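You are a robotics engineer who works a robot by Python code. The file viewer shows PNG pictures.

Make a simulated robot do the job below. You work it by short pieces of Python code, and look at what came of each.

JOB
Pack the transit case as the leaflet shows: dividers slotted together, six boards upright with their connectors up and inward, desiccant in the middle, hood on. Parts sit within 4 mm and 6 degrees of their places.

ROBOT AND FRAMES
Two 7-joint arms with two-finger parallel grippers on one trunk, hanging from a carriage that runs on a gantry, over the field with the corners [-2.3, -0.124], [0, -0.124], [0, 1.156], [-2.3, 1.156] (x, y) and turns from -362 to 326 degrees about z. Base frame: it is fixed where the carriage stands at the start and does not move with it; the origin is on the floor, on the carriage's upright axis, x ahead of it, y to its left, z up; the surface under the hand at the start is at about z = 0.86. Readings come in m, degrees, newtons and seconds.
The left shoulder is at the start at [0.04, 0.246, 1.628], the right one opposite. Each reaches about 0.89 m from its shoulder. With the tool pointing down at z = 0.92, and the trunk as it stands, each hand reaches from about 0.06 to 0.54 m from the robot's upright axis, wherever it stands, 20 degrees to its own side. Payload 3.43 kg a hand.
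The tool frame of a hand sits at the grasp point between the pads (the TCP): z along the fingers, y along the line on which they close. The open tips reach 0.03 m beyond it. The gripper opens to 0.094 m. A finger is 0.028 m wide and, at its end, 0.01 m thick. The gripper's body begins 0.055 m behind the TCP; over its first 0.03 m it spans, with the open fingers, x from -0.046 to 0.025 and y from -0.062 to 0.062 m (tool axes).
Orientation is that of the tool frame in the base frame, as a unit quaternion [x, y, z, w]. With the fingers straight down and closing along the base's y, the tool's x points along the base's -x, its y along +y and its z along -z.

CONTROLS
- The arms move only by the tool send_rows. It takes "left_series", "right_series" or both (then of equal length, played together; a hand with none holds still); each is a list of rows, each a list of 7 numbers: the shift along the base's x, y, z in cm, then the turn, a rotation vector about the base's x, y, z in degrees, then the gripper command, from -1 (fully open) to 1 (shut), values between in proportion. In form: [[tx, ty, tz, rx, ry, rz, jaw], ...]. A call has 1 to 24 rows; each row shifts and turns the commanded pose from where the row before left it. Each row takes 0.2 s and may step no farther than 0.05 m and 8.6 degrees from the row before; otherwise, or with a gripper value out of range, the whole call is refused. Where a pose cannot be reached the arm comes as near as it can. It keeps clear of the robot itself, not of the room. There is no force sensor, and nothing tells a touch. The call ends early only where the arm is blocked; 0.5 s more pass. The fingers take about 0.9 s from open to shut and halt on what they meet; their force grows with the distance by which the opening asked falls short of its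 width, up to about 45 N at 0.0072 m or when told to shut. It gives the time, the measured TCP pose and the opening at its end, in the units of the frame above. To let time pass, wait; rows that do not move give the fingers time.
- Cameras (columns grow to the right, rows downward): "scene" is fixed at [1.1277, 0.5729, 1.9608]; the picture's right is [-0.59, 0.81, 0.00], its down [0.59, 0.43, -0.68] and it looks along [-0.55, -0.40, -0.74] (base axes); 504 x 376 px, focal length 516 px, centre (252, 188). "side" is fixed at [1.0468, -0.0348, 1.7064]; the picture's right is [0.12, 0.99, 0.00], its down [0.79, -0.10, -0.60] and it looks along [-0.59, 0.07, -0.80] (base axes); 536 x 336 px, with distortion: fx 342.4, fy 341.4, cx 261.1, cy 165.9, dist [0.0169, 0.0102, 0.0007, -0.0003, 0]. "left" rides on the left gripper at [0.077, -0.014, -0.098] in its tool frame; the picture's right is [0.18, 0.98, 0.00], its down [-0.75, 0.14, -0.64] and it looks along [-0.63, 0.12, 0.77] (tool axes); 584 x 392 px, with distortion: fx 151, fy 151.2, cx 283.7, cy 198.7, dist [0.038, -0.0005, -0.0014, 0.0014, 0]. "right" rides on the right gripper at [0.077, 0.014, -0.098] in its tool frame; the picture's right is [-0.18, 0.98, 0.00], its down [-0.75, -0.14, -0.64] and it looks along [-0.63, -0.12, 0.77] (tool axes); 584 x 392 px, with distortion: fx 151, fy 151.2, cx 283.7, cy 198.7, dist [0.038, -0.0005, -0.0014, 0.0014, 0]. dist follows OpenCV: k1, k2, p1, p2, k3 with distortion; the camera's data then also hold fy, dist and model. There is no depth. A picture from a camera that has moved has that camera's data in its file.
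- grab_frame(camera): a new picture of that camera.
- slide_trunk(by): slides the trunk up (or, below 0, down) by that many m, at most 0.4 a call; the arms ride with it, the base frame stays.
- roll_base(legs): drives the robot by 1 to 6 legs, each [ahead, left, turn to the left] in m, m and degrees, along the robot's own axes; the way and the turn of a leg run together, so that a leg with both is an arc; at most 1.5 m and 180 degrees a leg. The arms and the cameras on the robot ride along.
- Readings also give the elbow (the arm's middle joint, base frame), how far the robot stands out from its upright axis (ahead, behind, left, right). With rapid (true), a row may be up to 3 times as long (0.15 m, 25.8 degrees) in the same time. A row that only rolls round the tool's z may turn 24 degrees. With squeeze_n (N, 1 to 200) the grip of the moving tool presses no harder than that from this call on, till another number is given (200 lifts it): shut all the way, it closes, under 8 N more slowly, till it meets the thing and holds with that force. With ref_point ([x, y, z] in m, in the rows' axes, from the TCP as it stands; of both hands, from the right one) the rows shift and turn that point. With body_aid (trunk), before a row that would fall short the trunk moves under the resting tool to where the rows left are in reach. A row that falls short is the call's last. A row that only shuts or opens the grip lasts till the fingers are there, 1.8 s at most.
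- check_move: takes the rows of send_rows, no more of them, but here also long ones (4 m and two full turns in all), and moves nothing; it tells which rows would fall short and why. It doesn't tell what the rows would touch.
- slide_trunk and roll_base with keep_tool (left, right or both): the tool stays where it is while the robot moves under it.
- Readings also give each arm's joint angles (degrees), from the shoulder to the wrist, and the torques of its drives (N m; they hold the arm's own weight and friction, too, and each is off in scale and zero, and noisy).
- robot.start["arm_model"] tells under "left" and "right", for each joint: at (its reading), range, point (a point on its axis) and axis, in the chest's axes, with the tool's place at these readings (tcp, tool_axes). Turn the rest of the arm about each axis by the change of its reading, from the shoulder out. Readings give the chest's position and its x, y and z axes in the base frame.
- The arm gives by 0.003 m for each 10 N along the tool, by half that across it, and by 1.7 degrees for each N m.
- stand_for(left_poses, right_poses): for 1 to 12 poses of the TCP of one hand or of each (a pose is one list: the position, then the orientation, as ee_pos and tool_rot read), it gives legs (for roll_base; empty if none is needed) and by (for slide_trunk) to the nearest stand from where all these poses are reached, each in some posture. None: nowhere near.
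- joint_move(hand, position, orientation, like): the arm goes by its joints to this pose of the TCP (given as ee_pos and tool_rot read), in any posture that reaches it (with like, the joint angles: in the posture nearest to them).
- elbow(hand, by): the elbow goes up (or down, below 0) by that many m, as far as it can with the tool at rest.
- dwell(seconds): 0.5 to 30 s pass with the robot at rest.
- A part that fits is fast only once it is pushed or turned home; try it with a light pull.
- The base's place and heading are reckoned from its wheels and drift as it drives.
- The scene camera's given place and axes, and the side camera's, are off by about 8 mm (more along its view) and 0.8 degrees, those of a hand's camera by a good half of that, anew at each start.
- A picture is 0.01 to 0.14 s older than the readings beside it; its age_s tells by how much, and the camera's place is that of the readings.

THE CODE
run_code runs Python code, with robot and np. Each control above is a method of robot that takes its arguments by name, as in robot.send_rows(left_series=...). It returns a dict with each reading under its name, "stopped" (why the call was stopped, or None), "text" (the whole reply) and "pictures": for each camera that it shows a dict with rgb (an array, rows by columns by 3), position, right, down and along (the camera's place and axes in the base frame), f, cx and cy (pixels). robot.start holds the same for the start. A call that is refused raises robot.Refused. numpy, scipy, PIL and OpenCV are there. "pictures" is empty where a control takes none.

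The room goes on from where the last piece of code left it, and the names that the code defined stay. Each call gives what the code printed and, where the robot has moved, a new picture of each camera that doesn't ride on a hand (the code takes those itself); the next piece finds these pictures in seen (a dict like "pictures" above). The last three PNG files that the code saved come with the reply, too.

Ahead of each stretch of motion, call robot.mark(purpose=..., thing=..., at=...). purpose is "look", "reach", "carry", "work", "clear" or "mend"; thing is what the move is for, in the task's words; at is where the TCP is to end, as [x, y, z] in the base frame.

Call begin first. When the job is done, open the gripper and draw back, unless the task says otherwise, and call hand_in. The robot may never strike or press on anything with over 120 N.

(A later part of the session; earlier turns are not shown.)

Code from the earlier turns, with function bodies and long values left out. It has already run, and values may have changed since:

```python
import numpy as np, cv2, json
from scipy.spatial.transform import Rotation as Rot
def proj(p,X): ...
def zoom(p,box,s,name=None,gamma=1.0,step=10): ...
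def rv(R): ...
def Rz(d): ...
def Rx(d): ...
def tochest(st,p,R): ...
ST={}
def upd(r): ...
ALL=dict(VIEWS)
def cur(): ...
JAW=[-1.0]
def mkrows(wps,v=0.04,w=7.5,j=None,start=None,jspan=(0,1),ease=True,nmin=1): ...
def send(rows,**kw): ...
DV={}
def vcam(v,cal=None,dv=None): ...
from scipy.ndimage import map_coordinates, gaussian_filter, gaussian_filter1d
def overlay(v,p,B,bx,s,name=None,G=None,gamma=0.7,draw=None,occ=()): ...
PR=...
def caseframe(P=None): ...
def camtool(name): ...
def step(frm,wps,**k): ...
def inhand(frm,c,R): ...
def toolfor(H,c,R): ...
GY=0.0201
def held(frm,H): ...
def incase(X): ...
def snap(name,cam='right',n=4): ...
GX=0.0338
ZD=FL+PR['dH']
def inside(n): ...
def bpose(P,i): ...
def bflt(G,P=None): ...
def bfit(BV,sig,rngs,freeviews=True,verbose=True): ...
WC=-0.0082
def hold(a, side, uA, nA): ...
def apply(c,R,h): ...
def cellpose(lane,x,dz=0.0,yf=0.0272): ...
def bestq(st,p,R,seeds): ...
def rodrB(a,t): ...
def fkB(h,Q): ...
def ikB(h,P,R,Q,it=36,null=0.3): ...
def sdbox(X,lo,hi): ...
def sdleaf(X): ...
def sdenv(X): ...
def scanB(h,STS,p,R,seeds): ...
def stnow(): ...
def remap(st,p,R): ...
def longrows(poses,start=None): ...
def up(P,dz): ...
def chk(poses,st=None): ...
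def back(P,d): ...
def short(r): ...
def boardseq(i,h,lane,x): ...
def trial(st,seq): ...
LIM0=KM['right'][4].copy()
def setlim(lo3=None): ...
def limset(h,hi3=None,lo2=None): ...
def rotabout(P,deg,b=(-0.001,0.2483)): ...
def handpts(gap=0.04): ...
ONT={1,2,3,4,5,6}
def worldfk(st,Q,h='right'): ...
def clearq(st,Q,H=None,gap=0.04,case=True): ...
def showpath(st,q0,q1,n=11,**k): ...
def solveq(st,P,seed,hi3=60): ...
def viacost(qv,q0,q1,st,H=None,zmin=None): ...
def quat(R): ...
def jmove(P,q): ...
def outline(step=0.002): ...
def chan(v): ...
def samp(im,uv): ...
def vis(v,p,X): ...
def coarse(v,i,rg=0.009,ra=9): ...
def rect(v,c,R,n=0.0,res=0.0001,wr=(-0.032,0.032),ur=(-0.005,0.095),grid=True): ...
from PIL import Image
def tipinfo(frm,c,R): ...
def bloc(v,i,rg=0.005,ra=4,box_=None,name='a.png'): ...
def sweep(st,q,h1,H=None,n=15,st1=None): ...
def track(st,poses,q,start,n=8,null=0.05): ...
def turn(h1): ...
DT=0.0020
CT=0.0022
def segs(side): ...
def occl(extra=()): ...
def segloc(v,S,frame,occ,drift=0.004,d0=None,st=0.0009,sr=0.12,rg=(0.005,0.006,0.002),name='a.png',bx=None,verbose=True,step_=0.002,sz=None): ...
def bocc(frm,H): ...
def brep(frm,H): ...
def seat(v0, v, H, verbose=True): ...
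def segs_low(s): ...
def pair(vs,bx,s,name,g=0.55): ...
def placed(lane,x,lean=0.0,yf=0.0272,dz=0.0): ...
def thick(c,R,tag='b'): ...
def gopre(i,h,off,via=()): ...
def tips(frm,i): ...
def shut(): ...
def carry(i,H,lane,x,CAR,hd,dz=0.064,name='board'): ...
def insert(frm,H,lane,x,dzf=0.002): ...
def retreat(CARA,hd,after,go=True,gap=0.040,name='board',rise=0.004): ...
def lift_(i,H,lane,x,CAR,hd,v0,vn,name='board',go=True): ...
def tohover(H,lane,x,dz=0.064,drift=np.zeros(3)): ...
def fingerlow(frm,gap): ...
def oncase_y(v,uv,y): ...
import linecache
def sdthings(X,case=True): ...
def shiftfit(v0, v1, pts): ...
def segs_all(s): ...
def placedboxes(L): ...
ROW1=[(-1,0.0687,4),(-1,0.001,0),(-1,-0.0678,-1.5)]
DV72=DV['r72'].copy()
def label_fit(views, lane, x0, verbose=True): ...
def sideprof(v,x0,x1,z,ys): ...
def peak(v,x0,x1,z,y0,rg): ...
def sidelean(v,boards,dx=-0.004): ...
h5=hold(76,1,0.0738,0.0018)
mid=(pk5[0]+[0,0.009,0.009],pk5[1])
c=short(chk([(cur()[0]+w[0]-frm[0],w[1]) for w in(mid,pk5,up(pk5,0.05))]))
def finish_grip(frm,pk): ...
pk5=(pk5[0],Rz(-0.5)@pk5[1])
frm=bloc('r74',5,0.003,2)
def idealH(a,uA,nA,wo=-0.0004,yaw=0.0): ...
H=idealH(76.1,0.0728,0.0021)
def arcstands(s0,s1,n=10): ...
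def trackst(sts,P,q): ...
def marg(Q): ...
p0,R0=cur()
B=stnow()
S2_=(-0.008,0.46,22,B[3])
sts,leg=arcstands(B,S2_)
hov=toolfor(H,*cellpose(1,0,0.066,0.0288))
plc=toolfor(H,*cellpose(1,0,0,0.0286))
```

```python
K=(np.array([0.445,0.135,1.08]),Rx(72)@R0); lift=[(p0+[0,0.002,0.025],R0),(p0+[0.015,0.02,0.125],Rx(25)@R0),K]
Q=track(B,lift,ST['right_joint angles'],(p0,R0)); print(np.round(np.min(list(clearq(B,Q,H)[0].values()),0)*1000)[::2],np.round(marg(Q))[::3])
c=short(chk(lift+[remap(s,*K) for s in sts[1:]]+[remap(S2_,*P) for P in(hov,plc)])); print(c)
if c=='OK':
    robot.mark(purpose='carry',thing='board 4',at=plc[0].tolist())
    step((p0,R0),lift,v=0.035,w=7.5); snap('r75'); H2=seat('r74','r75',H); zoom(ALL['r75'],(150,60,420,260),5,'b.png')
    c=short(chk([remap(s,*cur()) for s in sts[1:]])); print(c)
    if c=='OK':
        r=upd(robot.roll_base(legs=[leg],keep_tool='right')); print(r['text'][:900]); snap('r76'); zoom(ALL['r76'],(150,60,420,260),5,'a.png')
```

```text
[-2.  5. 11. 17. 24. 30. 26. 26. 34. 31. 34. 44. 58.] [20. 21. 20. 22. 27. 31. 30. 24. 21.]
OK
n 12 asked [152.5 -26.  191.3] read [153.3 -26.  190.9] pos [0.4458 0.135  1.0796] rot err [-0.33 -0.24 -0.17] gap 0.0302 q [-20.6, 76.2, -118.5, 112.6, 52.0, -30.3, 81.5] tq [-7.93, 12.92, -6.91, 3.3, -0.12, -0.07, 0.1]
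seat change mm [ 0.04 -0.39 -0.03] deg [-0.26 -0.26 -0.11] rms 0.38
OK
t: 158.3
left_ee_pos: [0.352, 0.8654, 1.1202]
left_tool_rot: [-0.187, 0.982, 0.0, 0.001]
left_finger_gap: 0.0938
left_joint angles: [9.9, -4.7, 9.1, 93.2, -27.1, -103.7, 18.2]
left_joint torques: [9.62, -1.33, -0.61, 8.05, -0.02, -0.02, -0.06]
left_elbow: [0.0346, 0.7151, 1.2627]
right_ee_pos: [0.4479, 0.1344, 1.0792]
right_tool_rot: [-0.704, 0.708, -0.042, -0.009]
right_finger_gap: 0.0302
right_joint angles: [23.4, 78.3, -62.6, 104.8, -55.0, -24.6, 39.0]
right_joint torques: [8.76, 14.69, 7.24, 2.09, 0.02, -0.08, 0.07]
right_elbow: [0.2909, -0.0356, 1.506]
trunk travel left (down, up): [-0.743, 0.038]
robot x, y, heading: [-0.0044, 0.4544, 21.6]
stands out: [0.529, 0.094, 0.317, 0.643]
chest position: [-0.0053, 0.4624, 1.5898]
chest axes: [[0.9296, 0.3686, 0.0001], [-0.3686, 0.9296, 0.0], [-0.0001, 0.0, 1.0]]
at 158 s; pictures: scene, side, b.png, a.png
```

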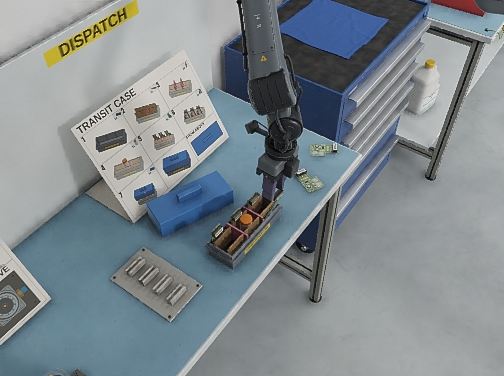

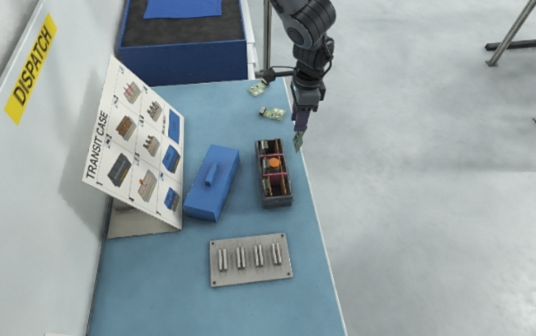

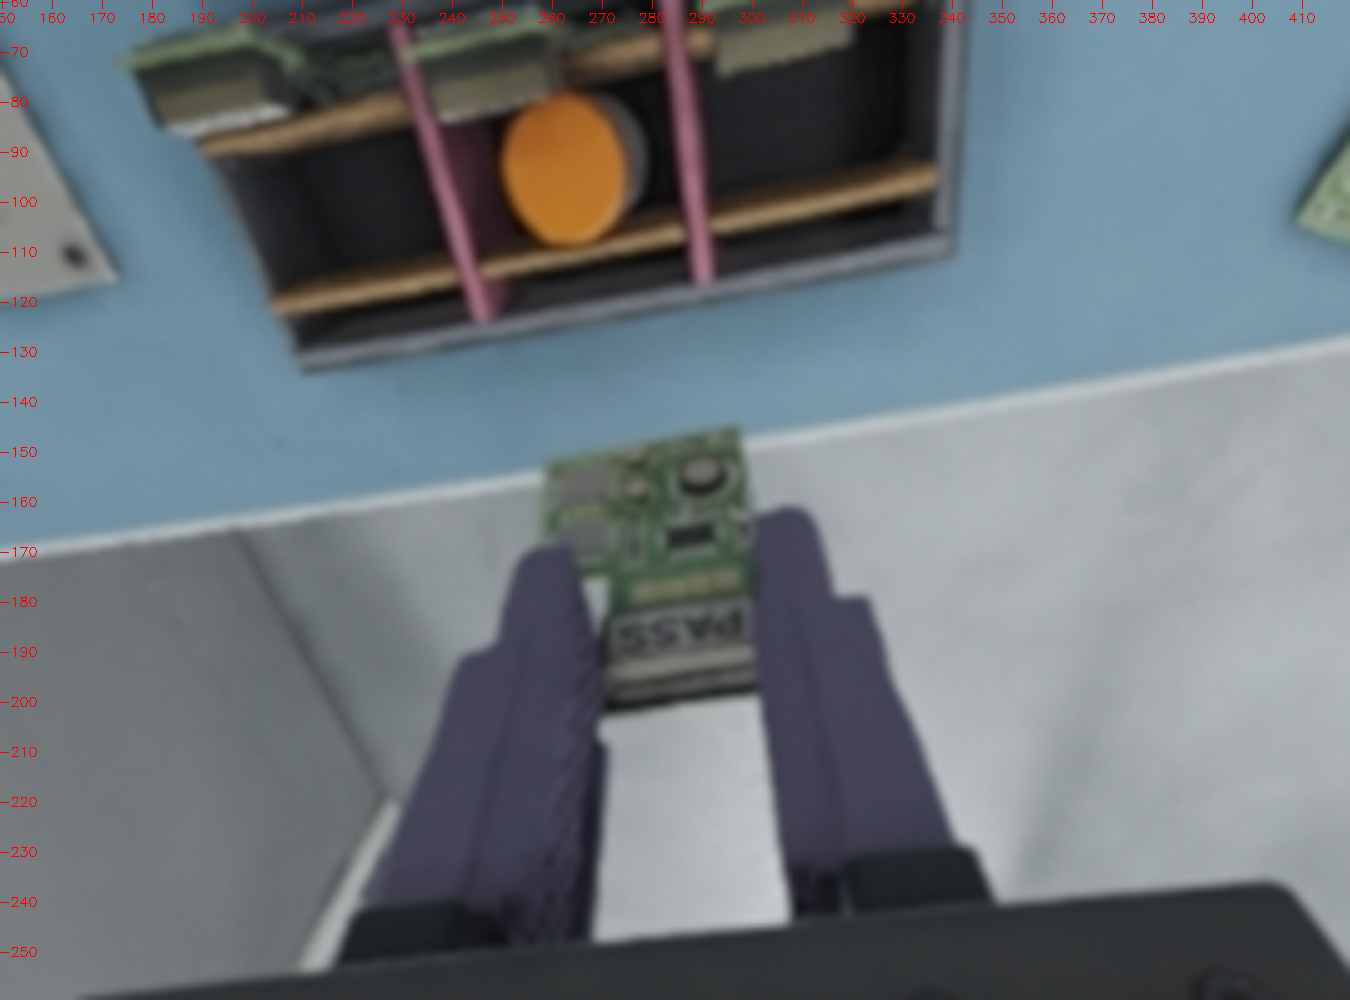

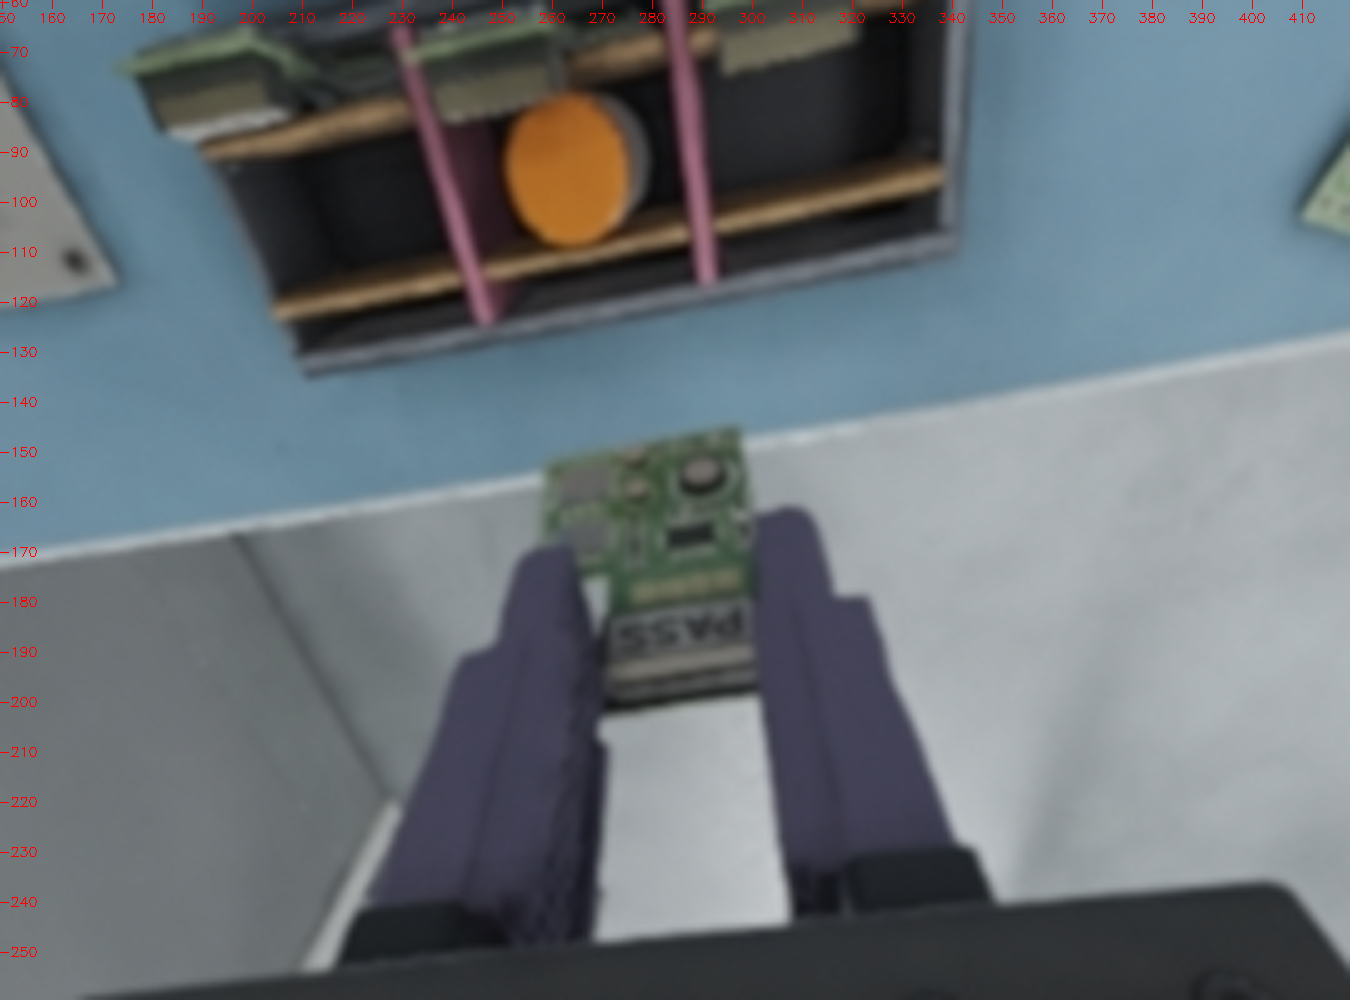

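```python
def segs_top():
    S=[]
    for x0,x1 in((-0.094,-0.040),(-0.028,0.028),(0.040,0.094)):
        for y in(GY-DT,GY+DT): S.append(((x0,y,ZD),(x1,y,ZD),'A%d'%(y*1000)))
        S.append(((x0,-GY-DT,ZD),(x1,-GY-DT,ZD),'B'))
    for x in(-GX,GX):
        for e in(-CT,CT): S.append(((x+e,-0.016,ZD),(x+e,0.016,ZD),'ct')); S.append(((x+e,0.024,ZD),(x+e,0.031,ZD),'ct'))
        S.append(((x-0.001,PR['cL'],ZD),(x+0.001,PR['cL'],ZD),'ce'))
    L,W,Hh=PR['kL'],PR['kW'],PR['kH']
    for e in(-1,1): S.append(((e*L,-W+0.003,Hh),(e*L,W-0.003,Hh),'rim'))
    for x0,x1 in((-0.1,-0.036),(-0.034,0.034),(0.036,0.1)): S.append(((x0,W,Hh),(x1,W,Hh),'prim'))
    return S
for v in('r75','r76'): frm=segloc(v,segs_top(),caseframe(),occl(placedboxes(ROW1)+bocc(camtool(v),H)),drift=0.002,d0=np.array([0.001,-0.002,0,0,0,np.radians(-0.2)]),st=0.0015,sz=0.0008,rg=(0.005,0.005,0.002))
def caserect(v,z,xr=(-0.115,0.115),yr=(-0.05,0.05),res=0.00016,g=0.6):
    c,R=caseframe(); xs=np.arange(*xr,res); ys=np.arange(*yr,res)[::-1]; X,Y=np.meshgrid(xs,ys); uv=proj(vcam(v),c+np.stack([X,Y,np.full_like(X,z)],-1)@R.T).astype(np.float32)
    im=((cv2.remap(ALL[v]['rgb'],uv[...,0],uv[...,1],cv2.INTER_CUBIC)/255)**g*255).astype(np.uint8).copy()
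    for a in np.arange(-0.11,0.111,0.01):
        for b in np.arange(-0.04,0.041,0.01): cv2.circle(im,(int((a-xr[0])/res),int((yr[1]-b)/res)),1,(255,0,0),-1)
    return im
Image.fromarray(np.vstack([caserect('r76',ZD),caserect('r76',PR['kH'])])).save('b.png')
def cprof(v,x0,x1,z,ys): return sideprof(v,x0,x1,z,ys)
ys=np.arange(0.014,0.0451,0.001); print(np.round(ys*1000).astype(int))
for x0,x1 in((-0.09,-0.045),(-0.025,0.025),(0.045,0.09)): print(np.round(cprof('r76',x0,x1,PR['kH'],ys)).astype(int))
print(incase(vcam('r76')['position']))
```

```text
r75 dv [ 1.6  0.3 -0.3] [ 0.02 -0.    0.03] sd [0.5 0.5 0.5] good 303/464 res [('A18', -0.3), ('A22', 0.0), ('B', 0.1), ('A18', -0.1), ('A22', 0.1), ('B', 0.2), ('A18', -0.5), ('A22', 0.0), ('B', 0.2), ('ct', 0.7), ('ct', 0.8), ('ct', -0.1), ('ct', -0.2), ('ce', 0.7), ('ct', -0.2), ('ct', 0.1), ('ct', -0.9), ('ct', -0.9), ('ce', 0.1), ('rim', 0.1), ('rim', 0.3), ('prim', -0.1), ('prim', -0.2)]
r76 dv [ 1.7 -0.3 -0.3] [ 0.01 -0.01  0.02] sd [0.5 0.5 0.5] good 312/464 res [('A18', -0.2), ('A22', 0.0), ('B', 0.2), ('A18', -0.1), ('A22', 0.0), ('B', 0.3), ('A18', -0.5), ('A22', -0.1), ('B', 0.3), ('ct', 0.8), ('ct', 0.6), ('ct', -0.0), ('ct', -0.2), ('ce', 0.6), ('ct', -0.1), ('ct', 0.0), ('ct', -0.8), ('ct', -0.8), ('ce', -0.1), ('rim', 0.1), ('rim', 0.2), ('prim', -0.2), ('prim', -0.1)]
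[14 15 16 17 18 19 20 21 22 23 24 25 26 27 28 29 30 31 32 33 34 35 36 37 38 39 40 41 42 43 44 45]
[ 30  34  38  45  59  83 107 118 105  73  41  24  23  27  33  38  41  41  41  49  70  95 111 116 110  98  92  97 106 113 116 117]
[ 69  69  65  59  59  74  96 109  98  68  37  21  21  28  35  40  43  43  42  50  69  90 105 110 103  92  88  93 102 107 110 112]
[ 28  34  39  47  63  87 107 112  95  64  34  18  18  26  34  40  42  42  44  54  74  93 105 106  97  87  86  94 104 111 114 116]
[-0.0448 -0.0035  0.3101]
at 158 s; pictures: a.png, b.png
```

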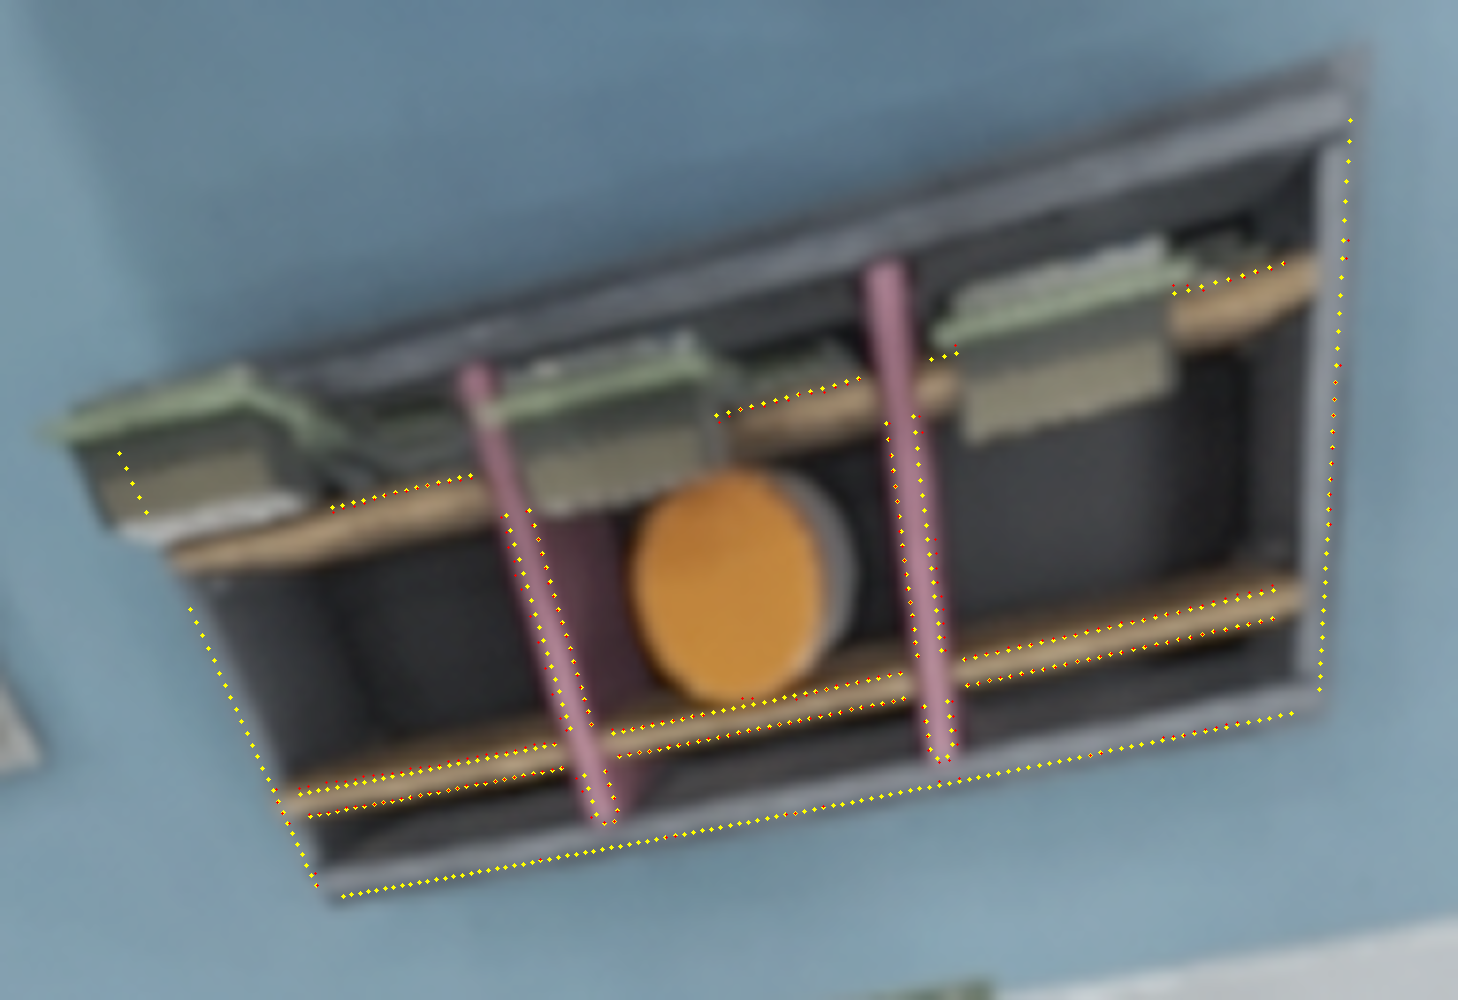

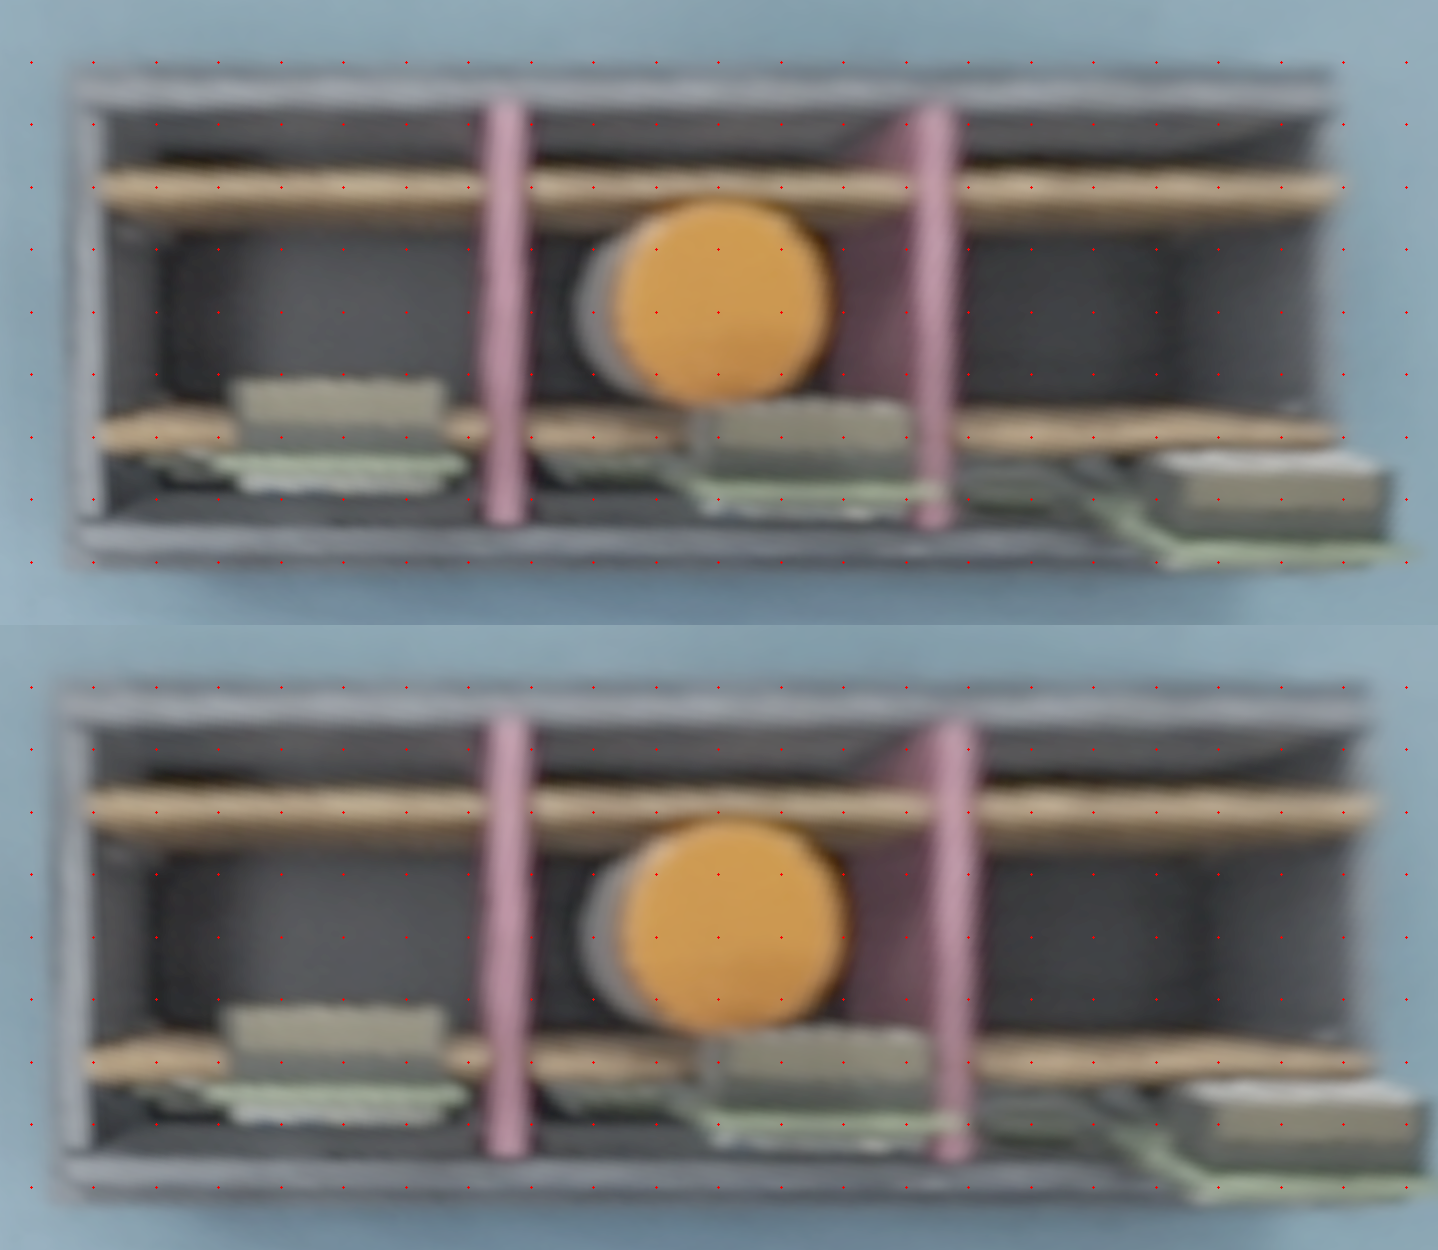

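```python
def avg(vs,z,xr,yr,res,g=0.5): return np.mean([caserect(v,z,xr,yr,res,g).astype(float) for v in vs],0).astype(np.uint8)
Image.fromarray(np.vstack([avg(['r75','r76'],z,(-0.11,0.115),(-0.045,-0.005),0.00014) for z in(0.0858,0.0735,0.0482)])).save('a.png')
def cline(vs,x0,x1,z,ys,ch=None):
    c,R=caseframe(); out=0
    for v in vs:
        im=ALL[v]['rgb'].astype(float); im=im.mean(2) if ch is None else im@np.array(ch); X=np.array([[(x,y,z) for y in ys] for x in np.linspace(x0,x1,12)]); uv=proj(vcam(v),c+X@R.T); out=out+map_coordinates(im,[uv[...,1],uv[...,0]],order=3).mean(0)
    return out/len(vs)
ys=np.arange(-0.040,-0.0099,0.001); print(np.round(ys*1000).astype(int))
for x,z,a,b in((-0.0678,0.0858,-0.005,0.02),(0.001,0.0858,-0.005,0.02),(0.0687,0.0858,-0.005,0.02),(-0.0678,0.0482,-0.024,-0.018),(0.001,0.0482,-0.024,-0.014),(0.0687,0.0482,-0.023,-0.013)):
    print(x,z); print(np.round(cline(['r75','r76'],x+a,x+b,z,ys)).astype(int)); print(np.round(cline(['r75','r76'],x+a,x+b,z,ys,(-0.5,1,-0.5))).astype(int))
```

```text
[-40 -39 -38 -37 -36 -35 -34 -33 -32 -31 -30 -29 -28 -27 -26 -25 -24 -23 -22 -21 -20 -19 -18 -17 -16 -15 -14 -13 -12 -11 -10]
-0.0678 0.0858
[ 82  77  72  65  56  66  81  84  79  55  43  44  42  44  76 105 106 110 114  86  61  60  64  72  86  95  98 100 102  92  61]
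[ 3  2  2  0  0 -1 -1 -1  0  0  0  0  0  1  2  4  9 14 16 12  6  4  3  4  5  6  7  7  6  5  3]
0.001 0.0858
[75 71 66 56 50 62 70 67 58 42 53 78 82 91 99 77 49 44 48 53 64 77 82 84 86 91 91 69 47 48 53]
[ 2  2  1  0  0 -1 -1 -1  0  0  1  3  7 12 16 13  8  4  3  3  4  5  6  6  6  4  1 -3 -6 -7 -8]
0.0687 0.0858
[113 109 100  90  95 104  89  55  43  48  51  55  68  77  79  80  89 117 140 134  97  86 105 109  94  76  66  62  60  59  59]
[ 7  6  6  8 13 17 16 11  6  4  3  4  5  6  6  6  5  4  3  2  2  2  3  3  3  2  1  1  1  1  1]
-0.0678 0.0482
[ 76  95 104 101  79  50  39  38  38  35  24  14  19  26  35  47  57  73  92 108 120 116  98  74  48  26  17  15  14  14  15]
[-1 -1  0  0  0  0  0  0  0  0  0  0  0  1  3  3  3  3  3  3  4  3  1  0  0 -1  0  0  0  0  0]
0.001 0.0482
[70 84 89 81 60 40 37 40 42 38 26 18 24 36 50 60 61 69 86 98 96 82 66 51 34 18 14 20 26 33 38]
[-1 -1 -1  0  0  0  0  0  0  0  0  1  2  4  5  4  3  2  2  2  1  1  0 -1 -1 -1 -1 -1 -1 -1 -1]
0.0687 0.0482
[ 67  77  79  71  52  38  33  28  35  47  53  50  50  56  54  48  55  71  89 104 109  97  78  61  40  24  21  23  25  26  26]
[-1 -1 -1  0  0  1  2  3  5  6  5  4  3  3  2  2  1  1  2  2  2  2  1  0  0 -1  0  0  0  0  0]
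at 158 s; pictures: a.png
```

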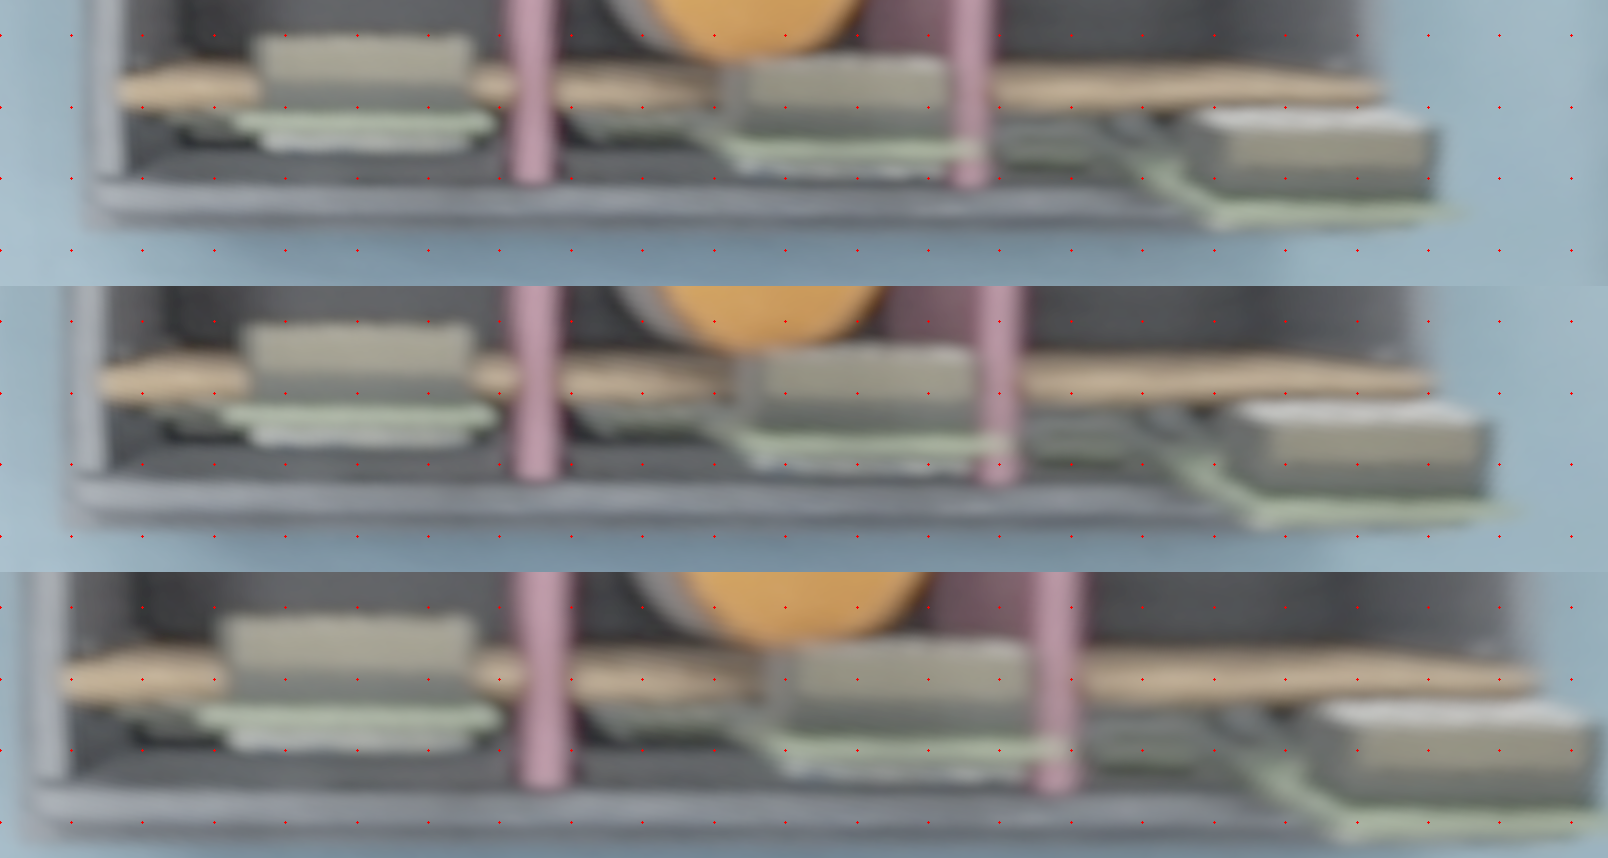

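```python
ROW1=[(-1,0.0687,-5.6),(-1,0.001,0),(-1,-0.0678,4.6)]
print([np.round(incase(placed(l,x,a)[0]+placed(l,x,a)[1]@[0,0.084,0])*1000,1) for l,x,a in ROW1])
H=seat('r74','r76',H)
frm=camtool('r76'); hov=toolfor(H,*cellpose(1,0,0.0615,0.0278)); w=rv(hov[1]@frm[1].T)
m=(frm[0]+(hov[0]-frm[0])*[0.85,0.85,0.5],Rot.from_rotvec(w*0.9).as_matrix()@frm[1])
c=short(chk([m,hov,up(hov,-0.07)])); print(c)
if c=='OK':
    step(frm,[m,hov],v=0.022,w=6); snap('r77'); H2=seat('r76','r77',H)
    frm=segloc('r77',segs(-1),caseframe(),occl(placedboxes(ROW1)+bocc(hov,H)),drift=0.0005,d0=DV['r76'],rg=(0.003,0.003,0.002),bx=(170,80,400,200)); brep(frm,H)
    snap('d59','side'); overlay('d59',vcam('d59'),{**thick(*held(frm,H)),**inside(4)},(255,120,305,200),11,'b.png'); zoom(ALL['d59'],(255,120,305,200),11,'c.png')
```

```text
[array([ 68.7, -35.4,  86.1]), array([  1. , -27.2,  86.5]), array([-67.8, -20.5,  86.2])]
seat change mm [ 0.06 -0.45 -0.02] deg [-0.24 -0.3  -0.14] rms 0.38
OK
n 6 asked [ 18.1 -61.7 -53.1] read [ 17.2 -60.7 -54.3] pos [0.4651 0.0737 1.0249] rot err [-0.01 -0.16 -0.02] gap 0.0302 q [16.7, 78.2, -64.7, 82.8, -36.5, 7.1, 20.4] tq [7.92, 17.67, 6.25, 0.32, 0.21, 0.12, 0.06]
Traceback (most recent call last):
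  File "code134", line 8, in <module>
    step(frm,[m,hov],v=0.022,w=6); snap('r77'); H2=seat('r76','r77',H)
                                   ~~~~^^^^^^^
  File "code34", line 7, in snap
    p=_snap(name,cam,n)
  File "code13", line 10, in snap
    p=avg(cam,n); p['ee']=np.array(ST['right_ee_pos']); p['eq']=np.array(ST['right_tool_rot']); p['gap']=ST['right_finger_gap']; p['q']=ST['right_joint angles']
TypeError: avg() missing 3 required positional arguments: 'xr', 'yr', and 'res'
at 160 s; pictures: scene, side
```

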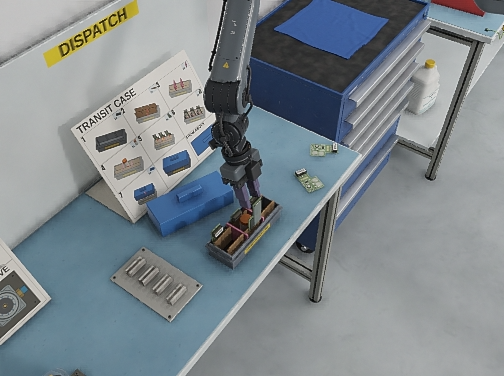

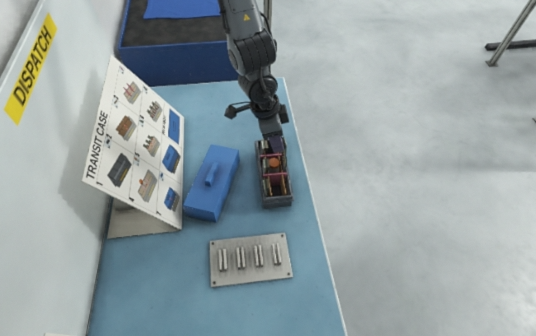

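```python
import re,ast
avgrect=avg
def restore(name):
    for k in sorted([k for k in linecache.cache if re.fullmatch(r'code\d+',k)],key=lambda s:int(s[4:])):
        v=linecache.cache[k]
        if len(v)<3: continue
        src=''.join(v[2])
        for n in ast.parse(src).body:
            if isinstance(n,ast.FunctionDef) and n.name==name and int(k[4:])<80: last=ast.get_source_segment(src,n)
    print(last); exec(last,globals())
defs=set()
for k in linecache.cache:
    if re.fullmatch(r'code\d+',k) and len(linecache.cache[k])>2 and int(k[4:])<80:
        defs|={n.name for n in ast.parse(''.join(linecache.cache[k][2])).body if isinstance(n,ast.FunctionDef)}
print([n for n in defs if not callable(globals().get(n))], [n for n in defs if callable(globals().get(n)) and hasattr(globals()[n],'__code__') and int(globals()[n].__code__.co_filename[4:])>=80])
restore('avg'); restore('K')
snap('r77'); H2=seat('r76','r77',H)
frm=segloc('r77',segs(-1),caseframe(),occl(placedboxes(ROW1)+bocc(hov,H)),drift=0.0005,d0=DV['r76'],rg=(0.003,0.003,0.002),bx=(170,80,400,200)); brep(frm,H)
snap('d59','side'); overlay('d59',vcam('d59'),{**thick(*held(frm,H)),**inside(4)},(255,120,305,200),11,'b.png'); zoom(ALL['d59'],(255,120,305,200),11,'c.png')
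```

```text
Traceback (most recent call last):
  File "code135", line 15, in <module>
    print([n for n in defs if not callable(globals().get(n))], [n for n in defs if callable(globals().get(n)) and hasattr(globals()[n],'__code__') and int(globals()[n].__code__.co_filename[4:])>=80])
                                                                                                                                                       ~~~^^^^^^^^^^^^^^^^^^^^^^^^^^^^^^^^^^^^^^^
ValueError: invalid literal for int() with base 10: 'ing>'
at 160 s; pictures: none, as the robot has not moved
```

```python
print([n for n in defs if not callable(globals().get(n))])
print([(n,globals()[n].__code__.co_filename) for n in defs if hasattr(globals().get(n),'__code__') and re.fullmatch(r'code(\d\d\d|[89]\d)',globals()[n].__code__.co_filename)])
restore('avg'); restore('K')
snap('r77'); H2=seat('r76','r77',H)
frm=segloc('r77',segs(-1),caseframe(),occl(placedboxes(ROW1)+bocc(hov,H)),drift=0.0005,d0=DV['r76'],rg=(0.003,0.003,0.002),bx=(170,80,400,200)); brep(frm,H)
snap('d59','side'); overlay('d59',vcam('d59'),{**thick(*held(frm,H)),**inside(4)},(255,120,305,200),11,'b.png'); zoom(ALL['d59'],(255,120,305,200),11,'c.png')
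```

```text
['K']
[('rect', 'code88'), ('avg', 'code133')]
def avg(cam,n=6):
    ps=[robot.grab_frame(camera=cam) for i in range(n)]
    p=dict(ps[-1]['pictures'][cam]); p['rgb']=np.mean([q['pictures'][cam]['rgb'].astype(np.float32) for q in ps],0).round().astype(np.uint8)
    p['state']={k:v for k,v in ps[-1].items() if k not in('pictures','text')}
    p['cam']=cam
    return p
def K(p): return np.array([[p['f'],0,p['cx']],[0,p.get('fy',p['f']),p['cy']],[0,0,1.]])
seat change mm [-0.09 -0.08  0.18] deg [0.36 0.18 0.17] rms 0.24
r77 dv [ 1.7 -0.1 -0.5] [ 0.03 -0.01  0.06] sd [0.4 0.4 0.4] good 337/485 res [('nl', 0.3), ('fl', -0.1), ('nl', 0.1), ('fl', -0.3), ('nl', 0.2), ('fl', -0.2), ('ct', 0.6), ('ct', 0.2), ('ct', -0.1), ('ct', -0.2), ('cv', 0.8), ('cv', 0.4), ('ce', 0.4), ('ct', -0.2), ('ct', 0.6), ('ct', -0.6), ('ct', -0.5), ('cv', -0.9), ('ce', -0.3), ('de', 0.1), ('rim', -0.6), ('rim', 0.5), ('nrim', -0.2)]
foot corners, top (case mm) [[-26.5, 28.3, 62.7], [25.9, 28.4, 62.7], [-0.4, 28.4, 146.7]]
at 160 s; pictures: a.png, b.png, c.png
```

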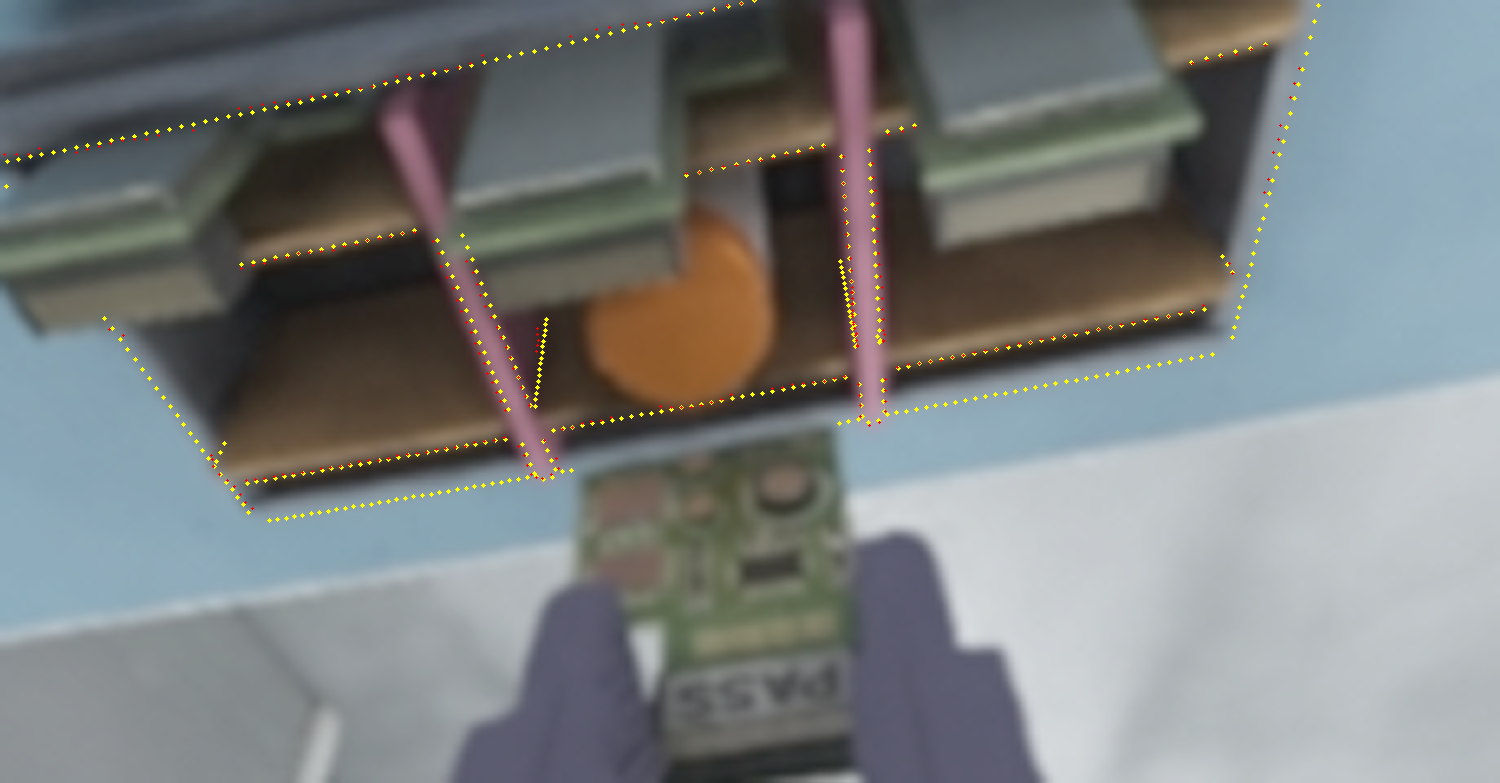

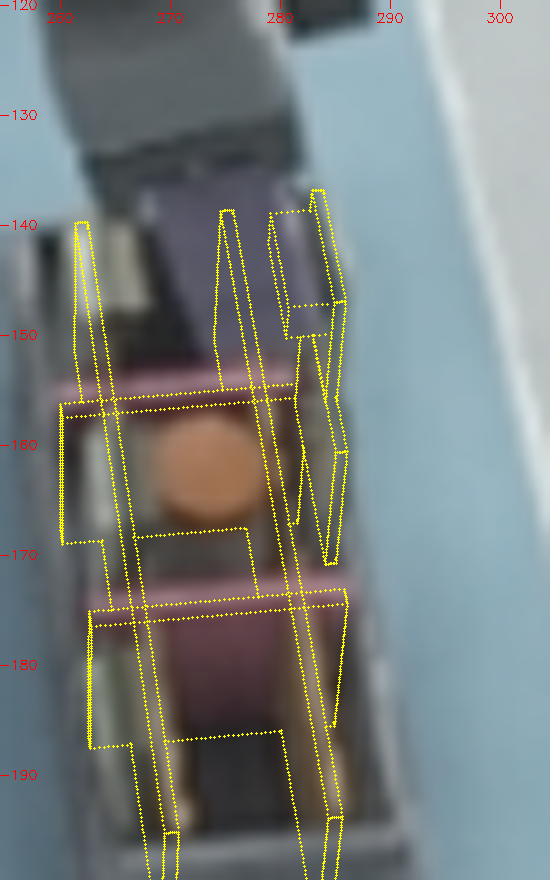

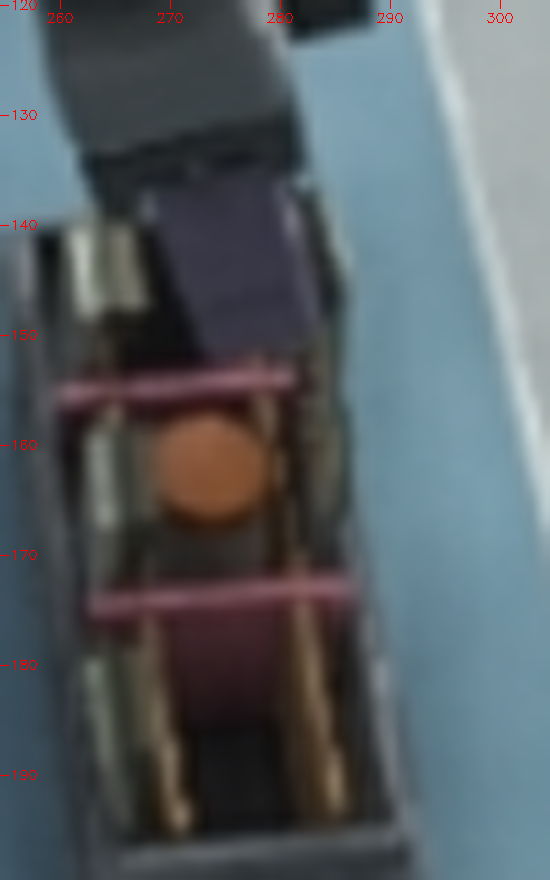

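```python
restore('rect'); 
def insert(frm,H,lane,x,dzf,v=0.008):
    w=[toolfor(H,*cellpose(lane,x,dz,yf)) for dz,yf in((0.054,0.0278),(0.03,0.0277),(dzf,0.0274))]
    step(frm,w,v=v)
def loc2(v,v0,H,extra=(),name='a.png'):
    snap(v); DV[v]=DV[v0].copy()
    frm=segloc(v,segs(-1),caseframe(),occl(placedboxes(ROW1)+list(extra)+(bocc(camtool(v),H) if H else [])),drift=0.0005,d0=DV[v0],rg=(0.003,0.003,0.002),name=name)
    if H: brep(frm,H); fingerlow(frm,ST['right_finger_gap'])
    return frm
insert(frm,H,1,0.0,0.003); frm=loc2('r78','r77',H); pair(['r77','r78'],(245,140,325,215),10,'b.png',0.7)
```

```text
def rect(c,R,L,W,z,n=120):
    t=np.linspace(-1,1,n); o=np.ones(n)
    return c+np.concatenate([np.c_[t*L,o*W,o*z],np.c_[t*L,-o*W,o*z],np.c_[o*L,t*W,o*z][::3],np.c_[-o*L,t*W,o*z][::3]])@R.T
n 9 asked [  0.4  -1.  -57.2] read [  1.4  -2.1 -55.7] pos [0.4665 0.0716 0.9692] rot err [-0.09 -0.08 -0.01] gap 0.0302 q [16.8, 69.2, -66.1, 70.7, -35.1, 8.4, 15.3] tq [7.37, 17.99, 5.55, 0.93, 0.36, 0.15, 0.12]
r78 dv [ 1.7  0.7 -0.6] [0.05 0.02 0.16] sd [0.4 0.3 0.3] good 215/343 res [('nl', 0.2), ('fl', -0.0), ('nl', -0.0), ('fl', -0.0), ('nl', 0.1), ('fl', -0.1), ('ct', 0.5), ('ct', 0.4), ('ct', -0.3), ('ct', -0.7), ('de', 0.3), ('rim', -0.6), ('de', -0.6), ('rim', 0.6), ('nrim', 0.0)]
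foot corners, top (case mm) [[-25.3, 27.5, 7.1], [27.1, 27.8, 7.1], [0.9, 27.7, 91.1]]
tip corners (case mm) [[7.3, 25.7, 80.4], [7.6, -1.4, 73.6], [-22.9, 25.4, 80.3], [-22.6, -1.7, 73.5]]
at 162 s; pictures: scene, side, a.png, b.png
```

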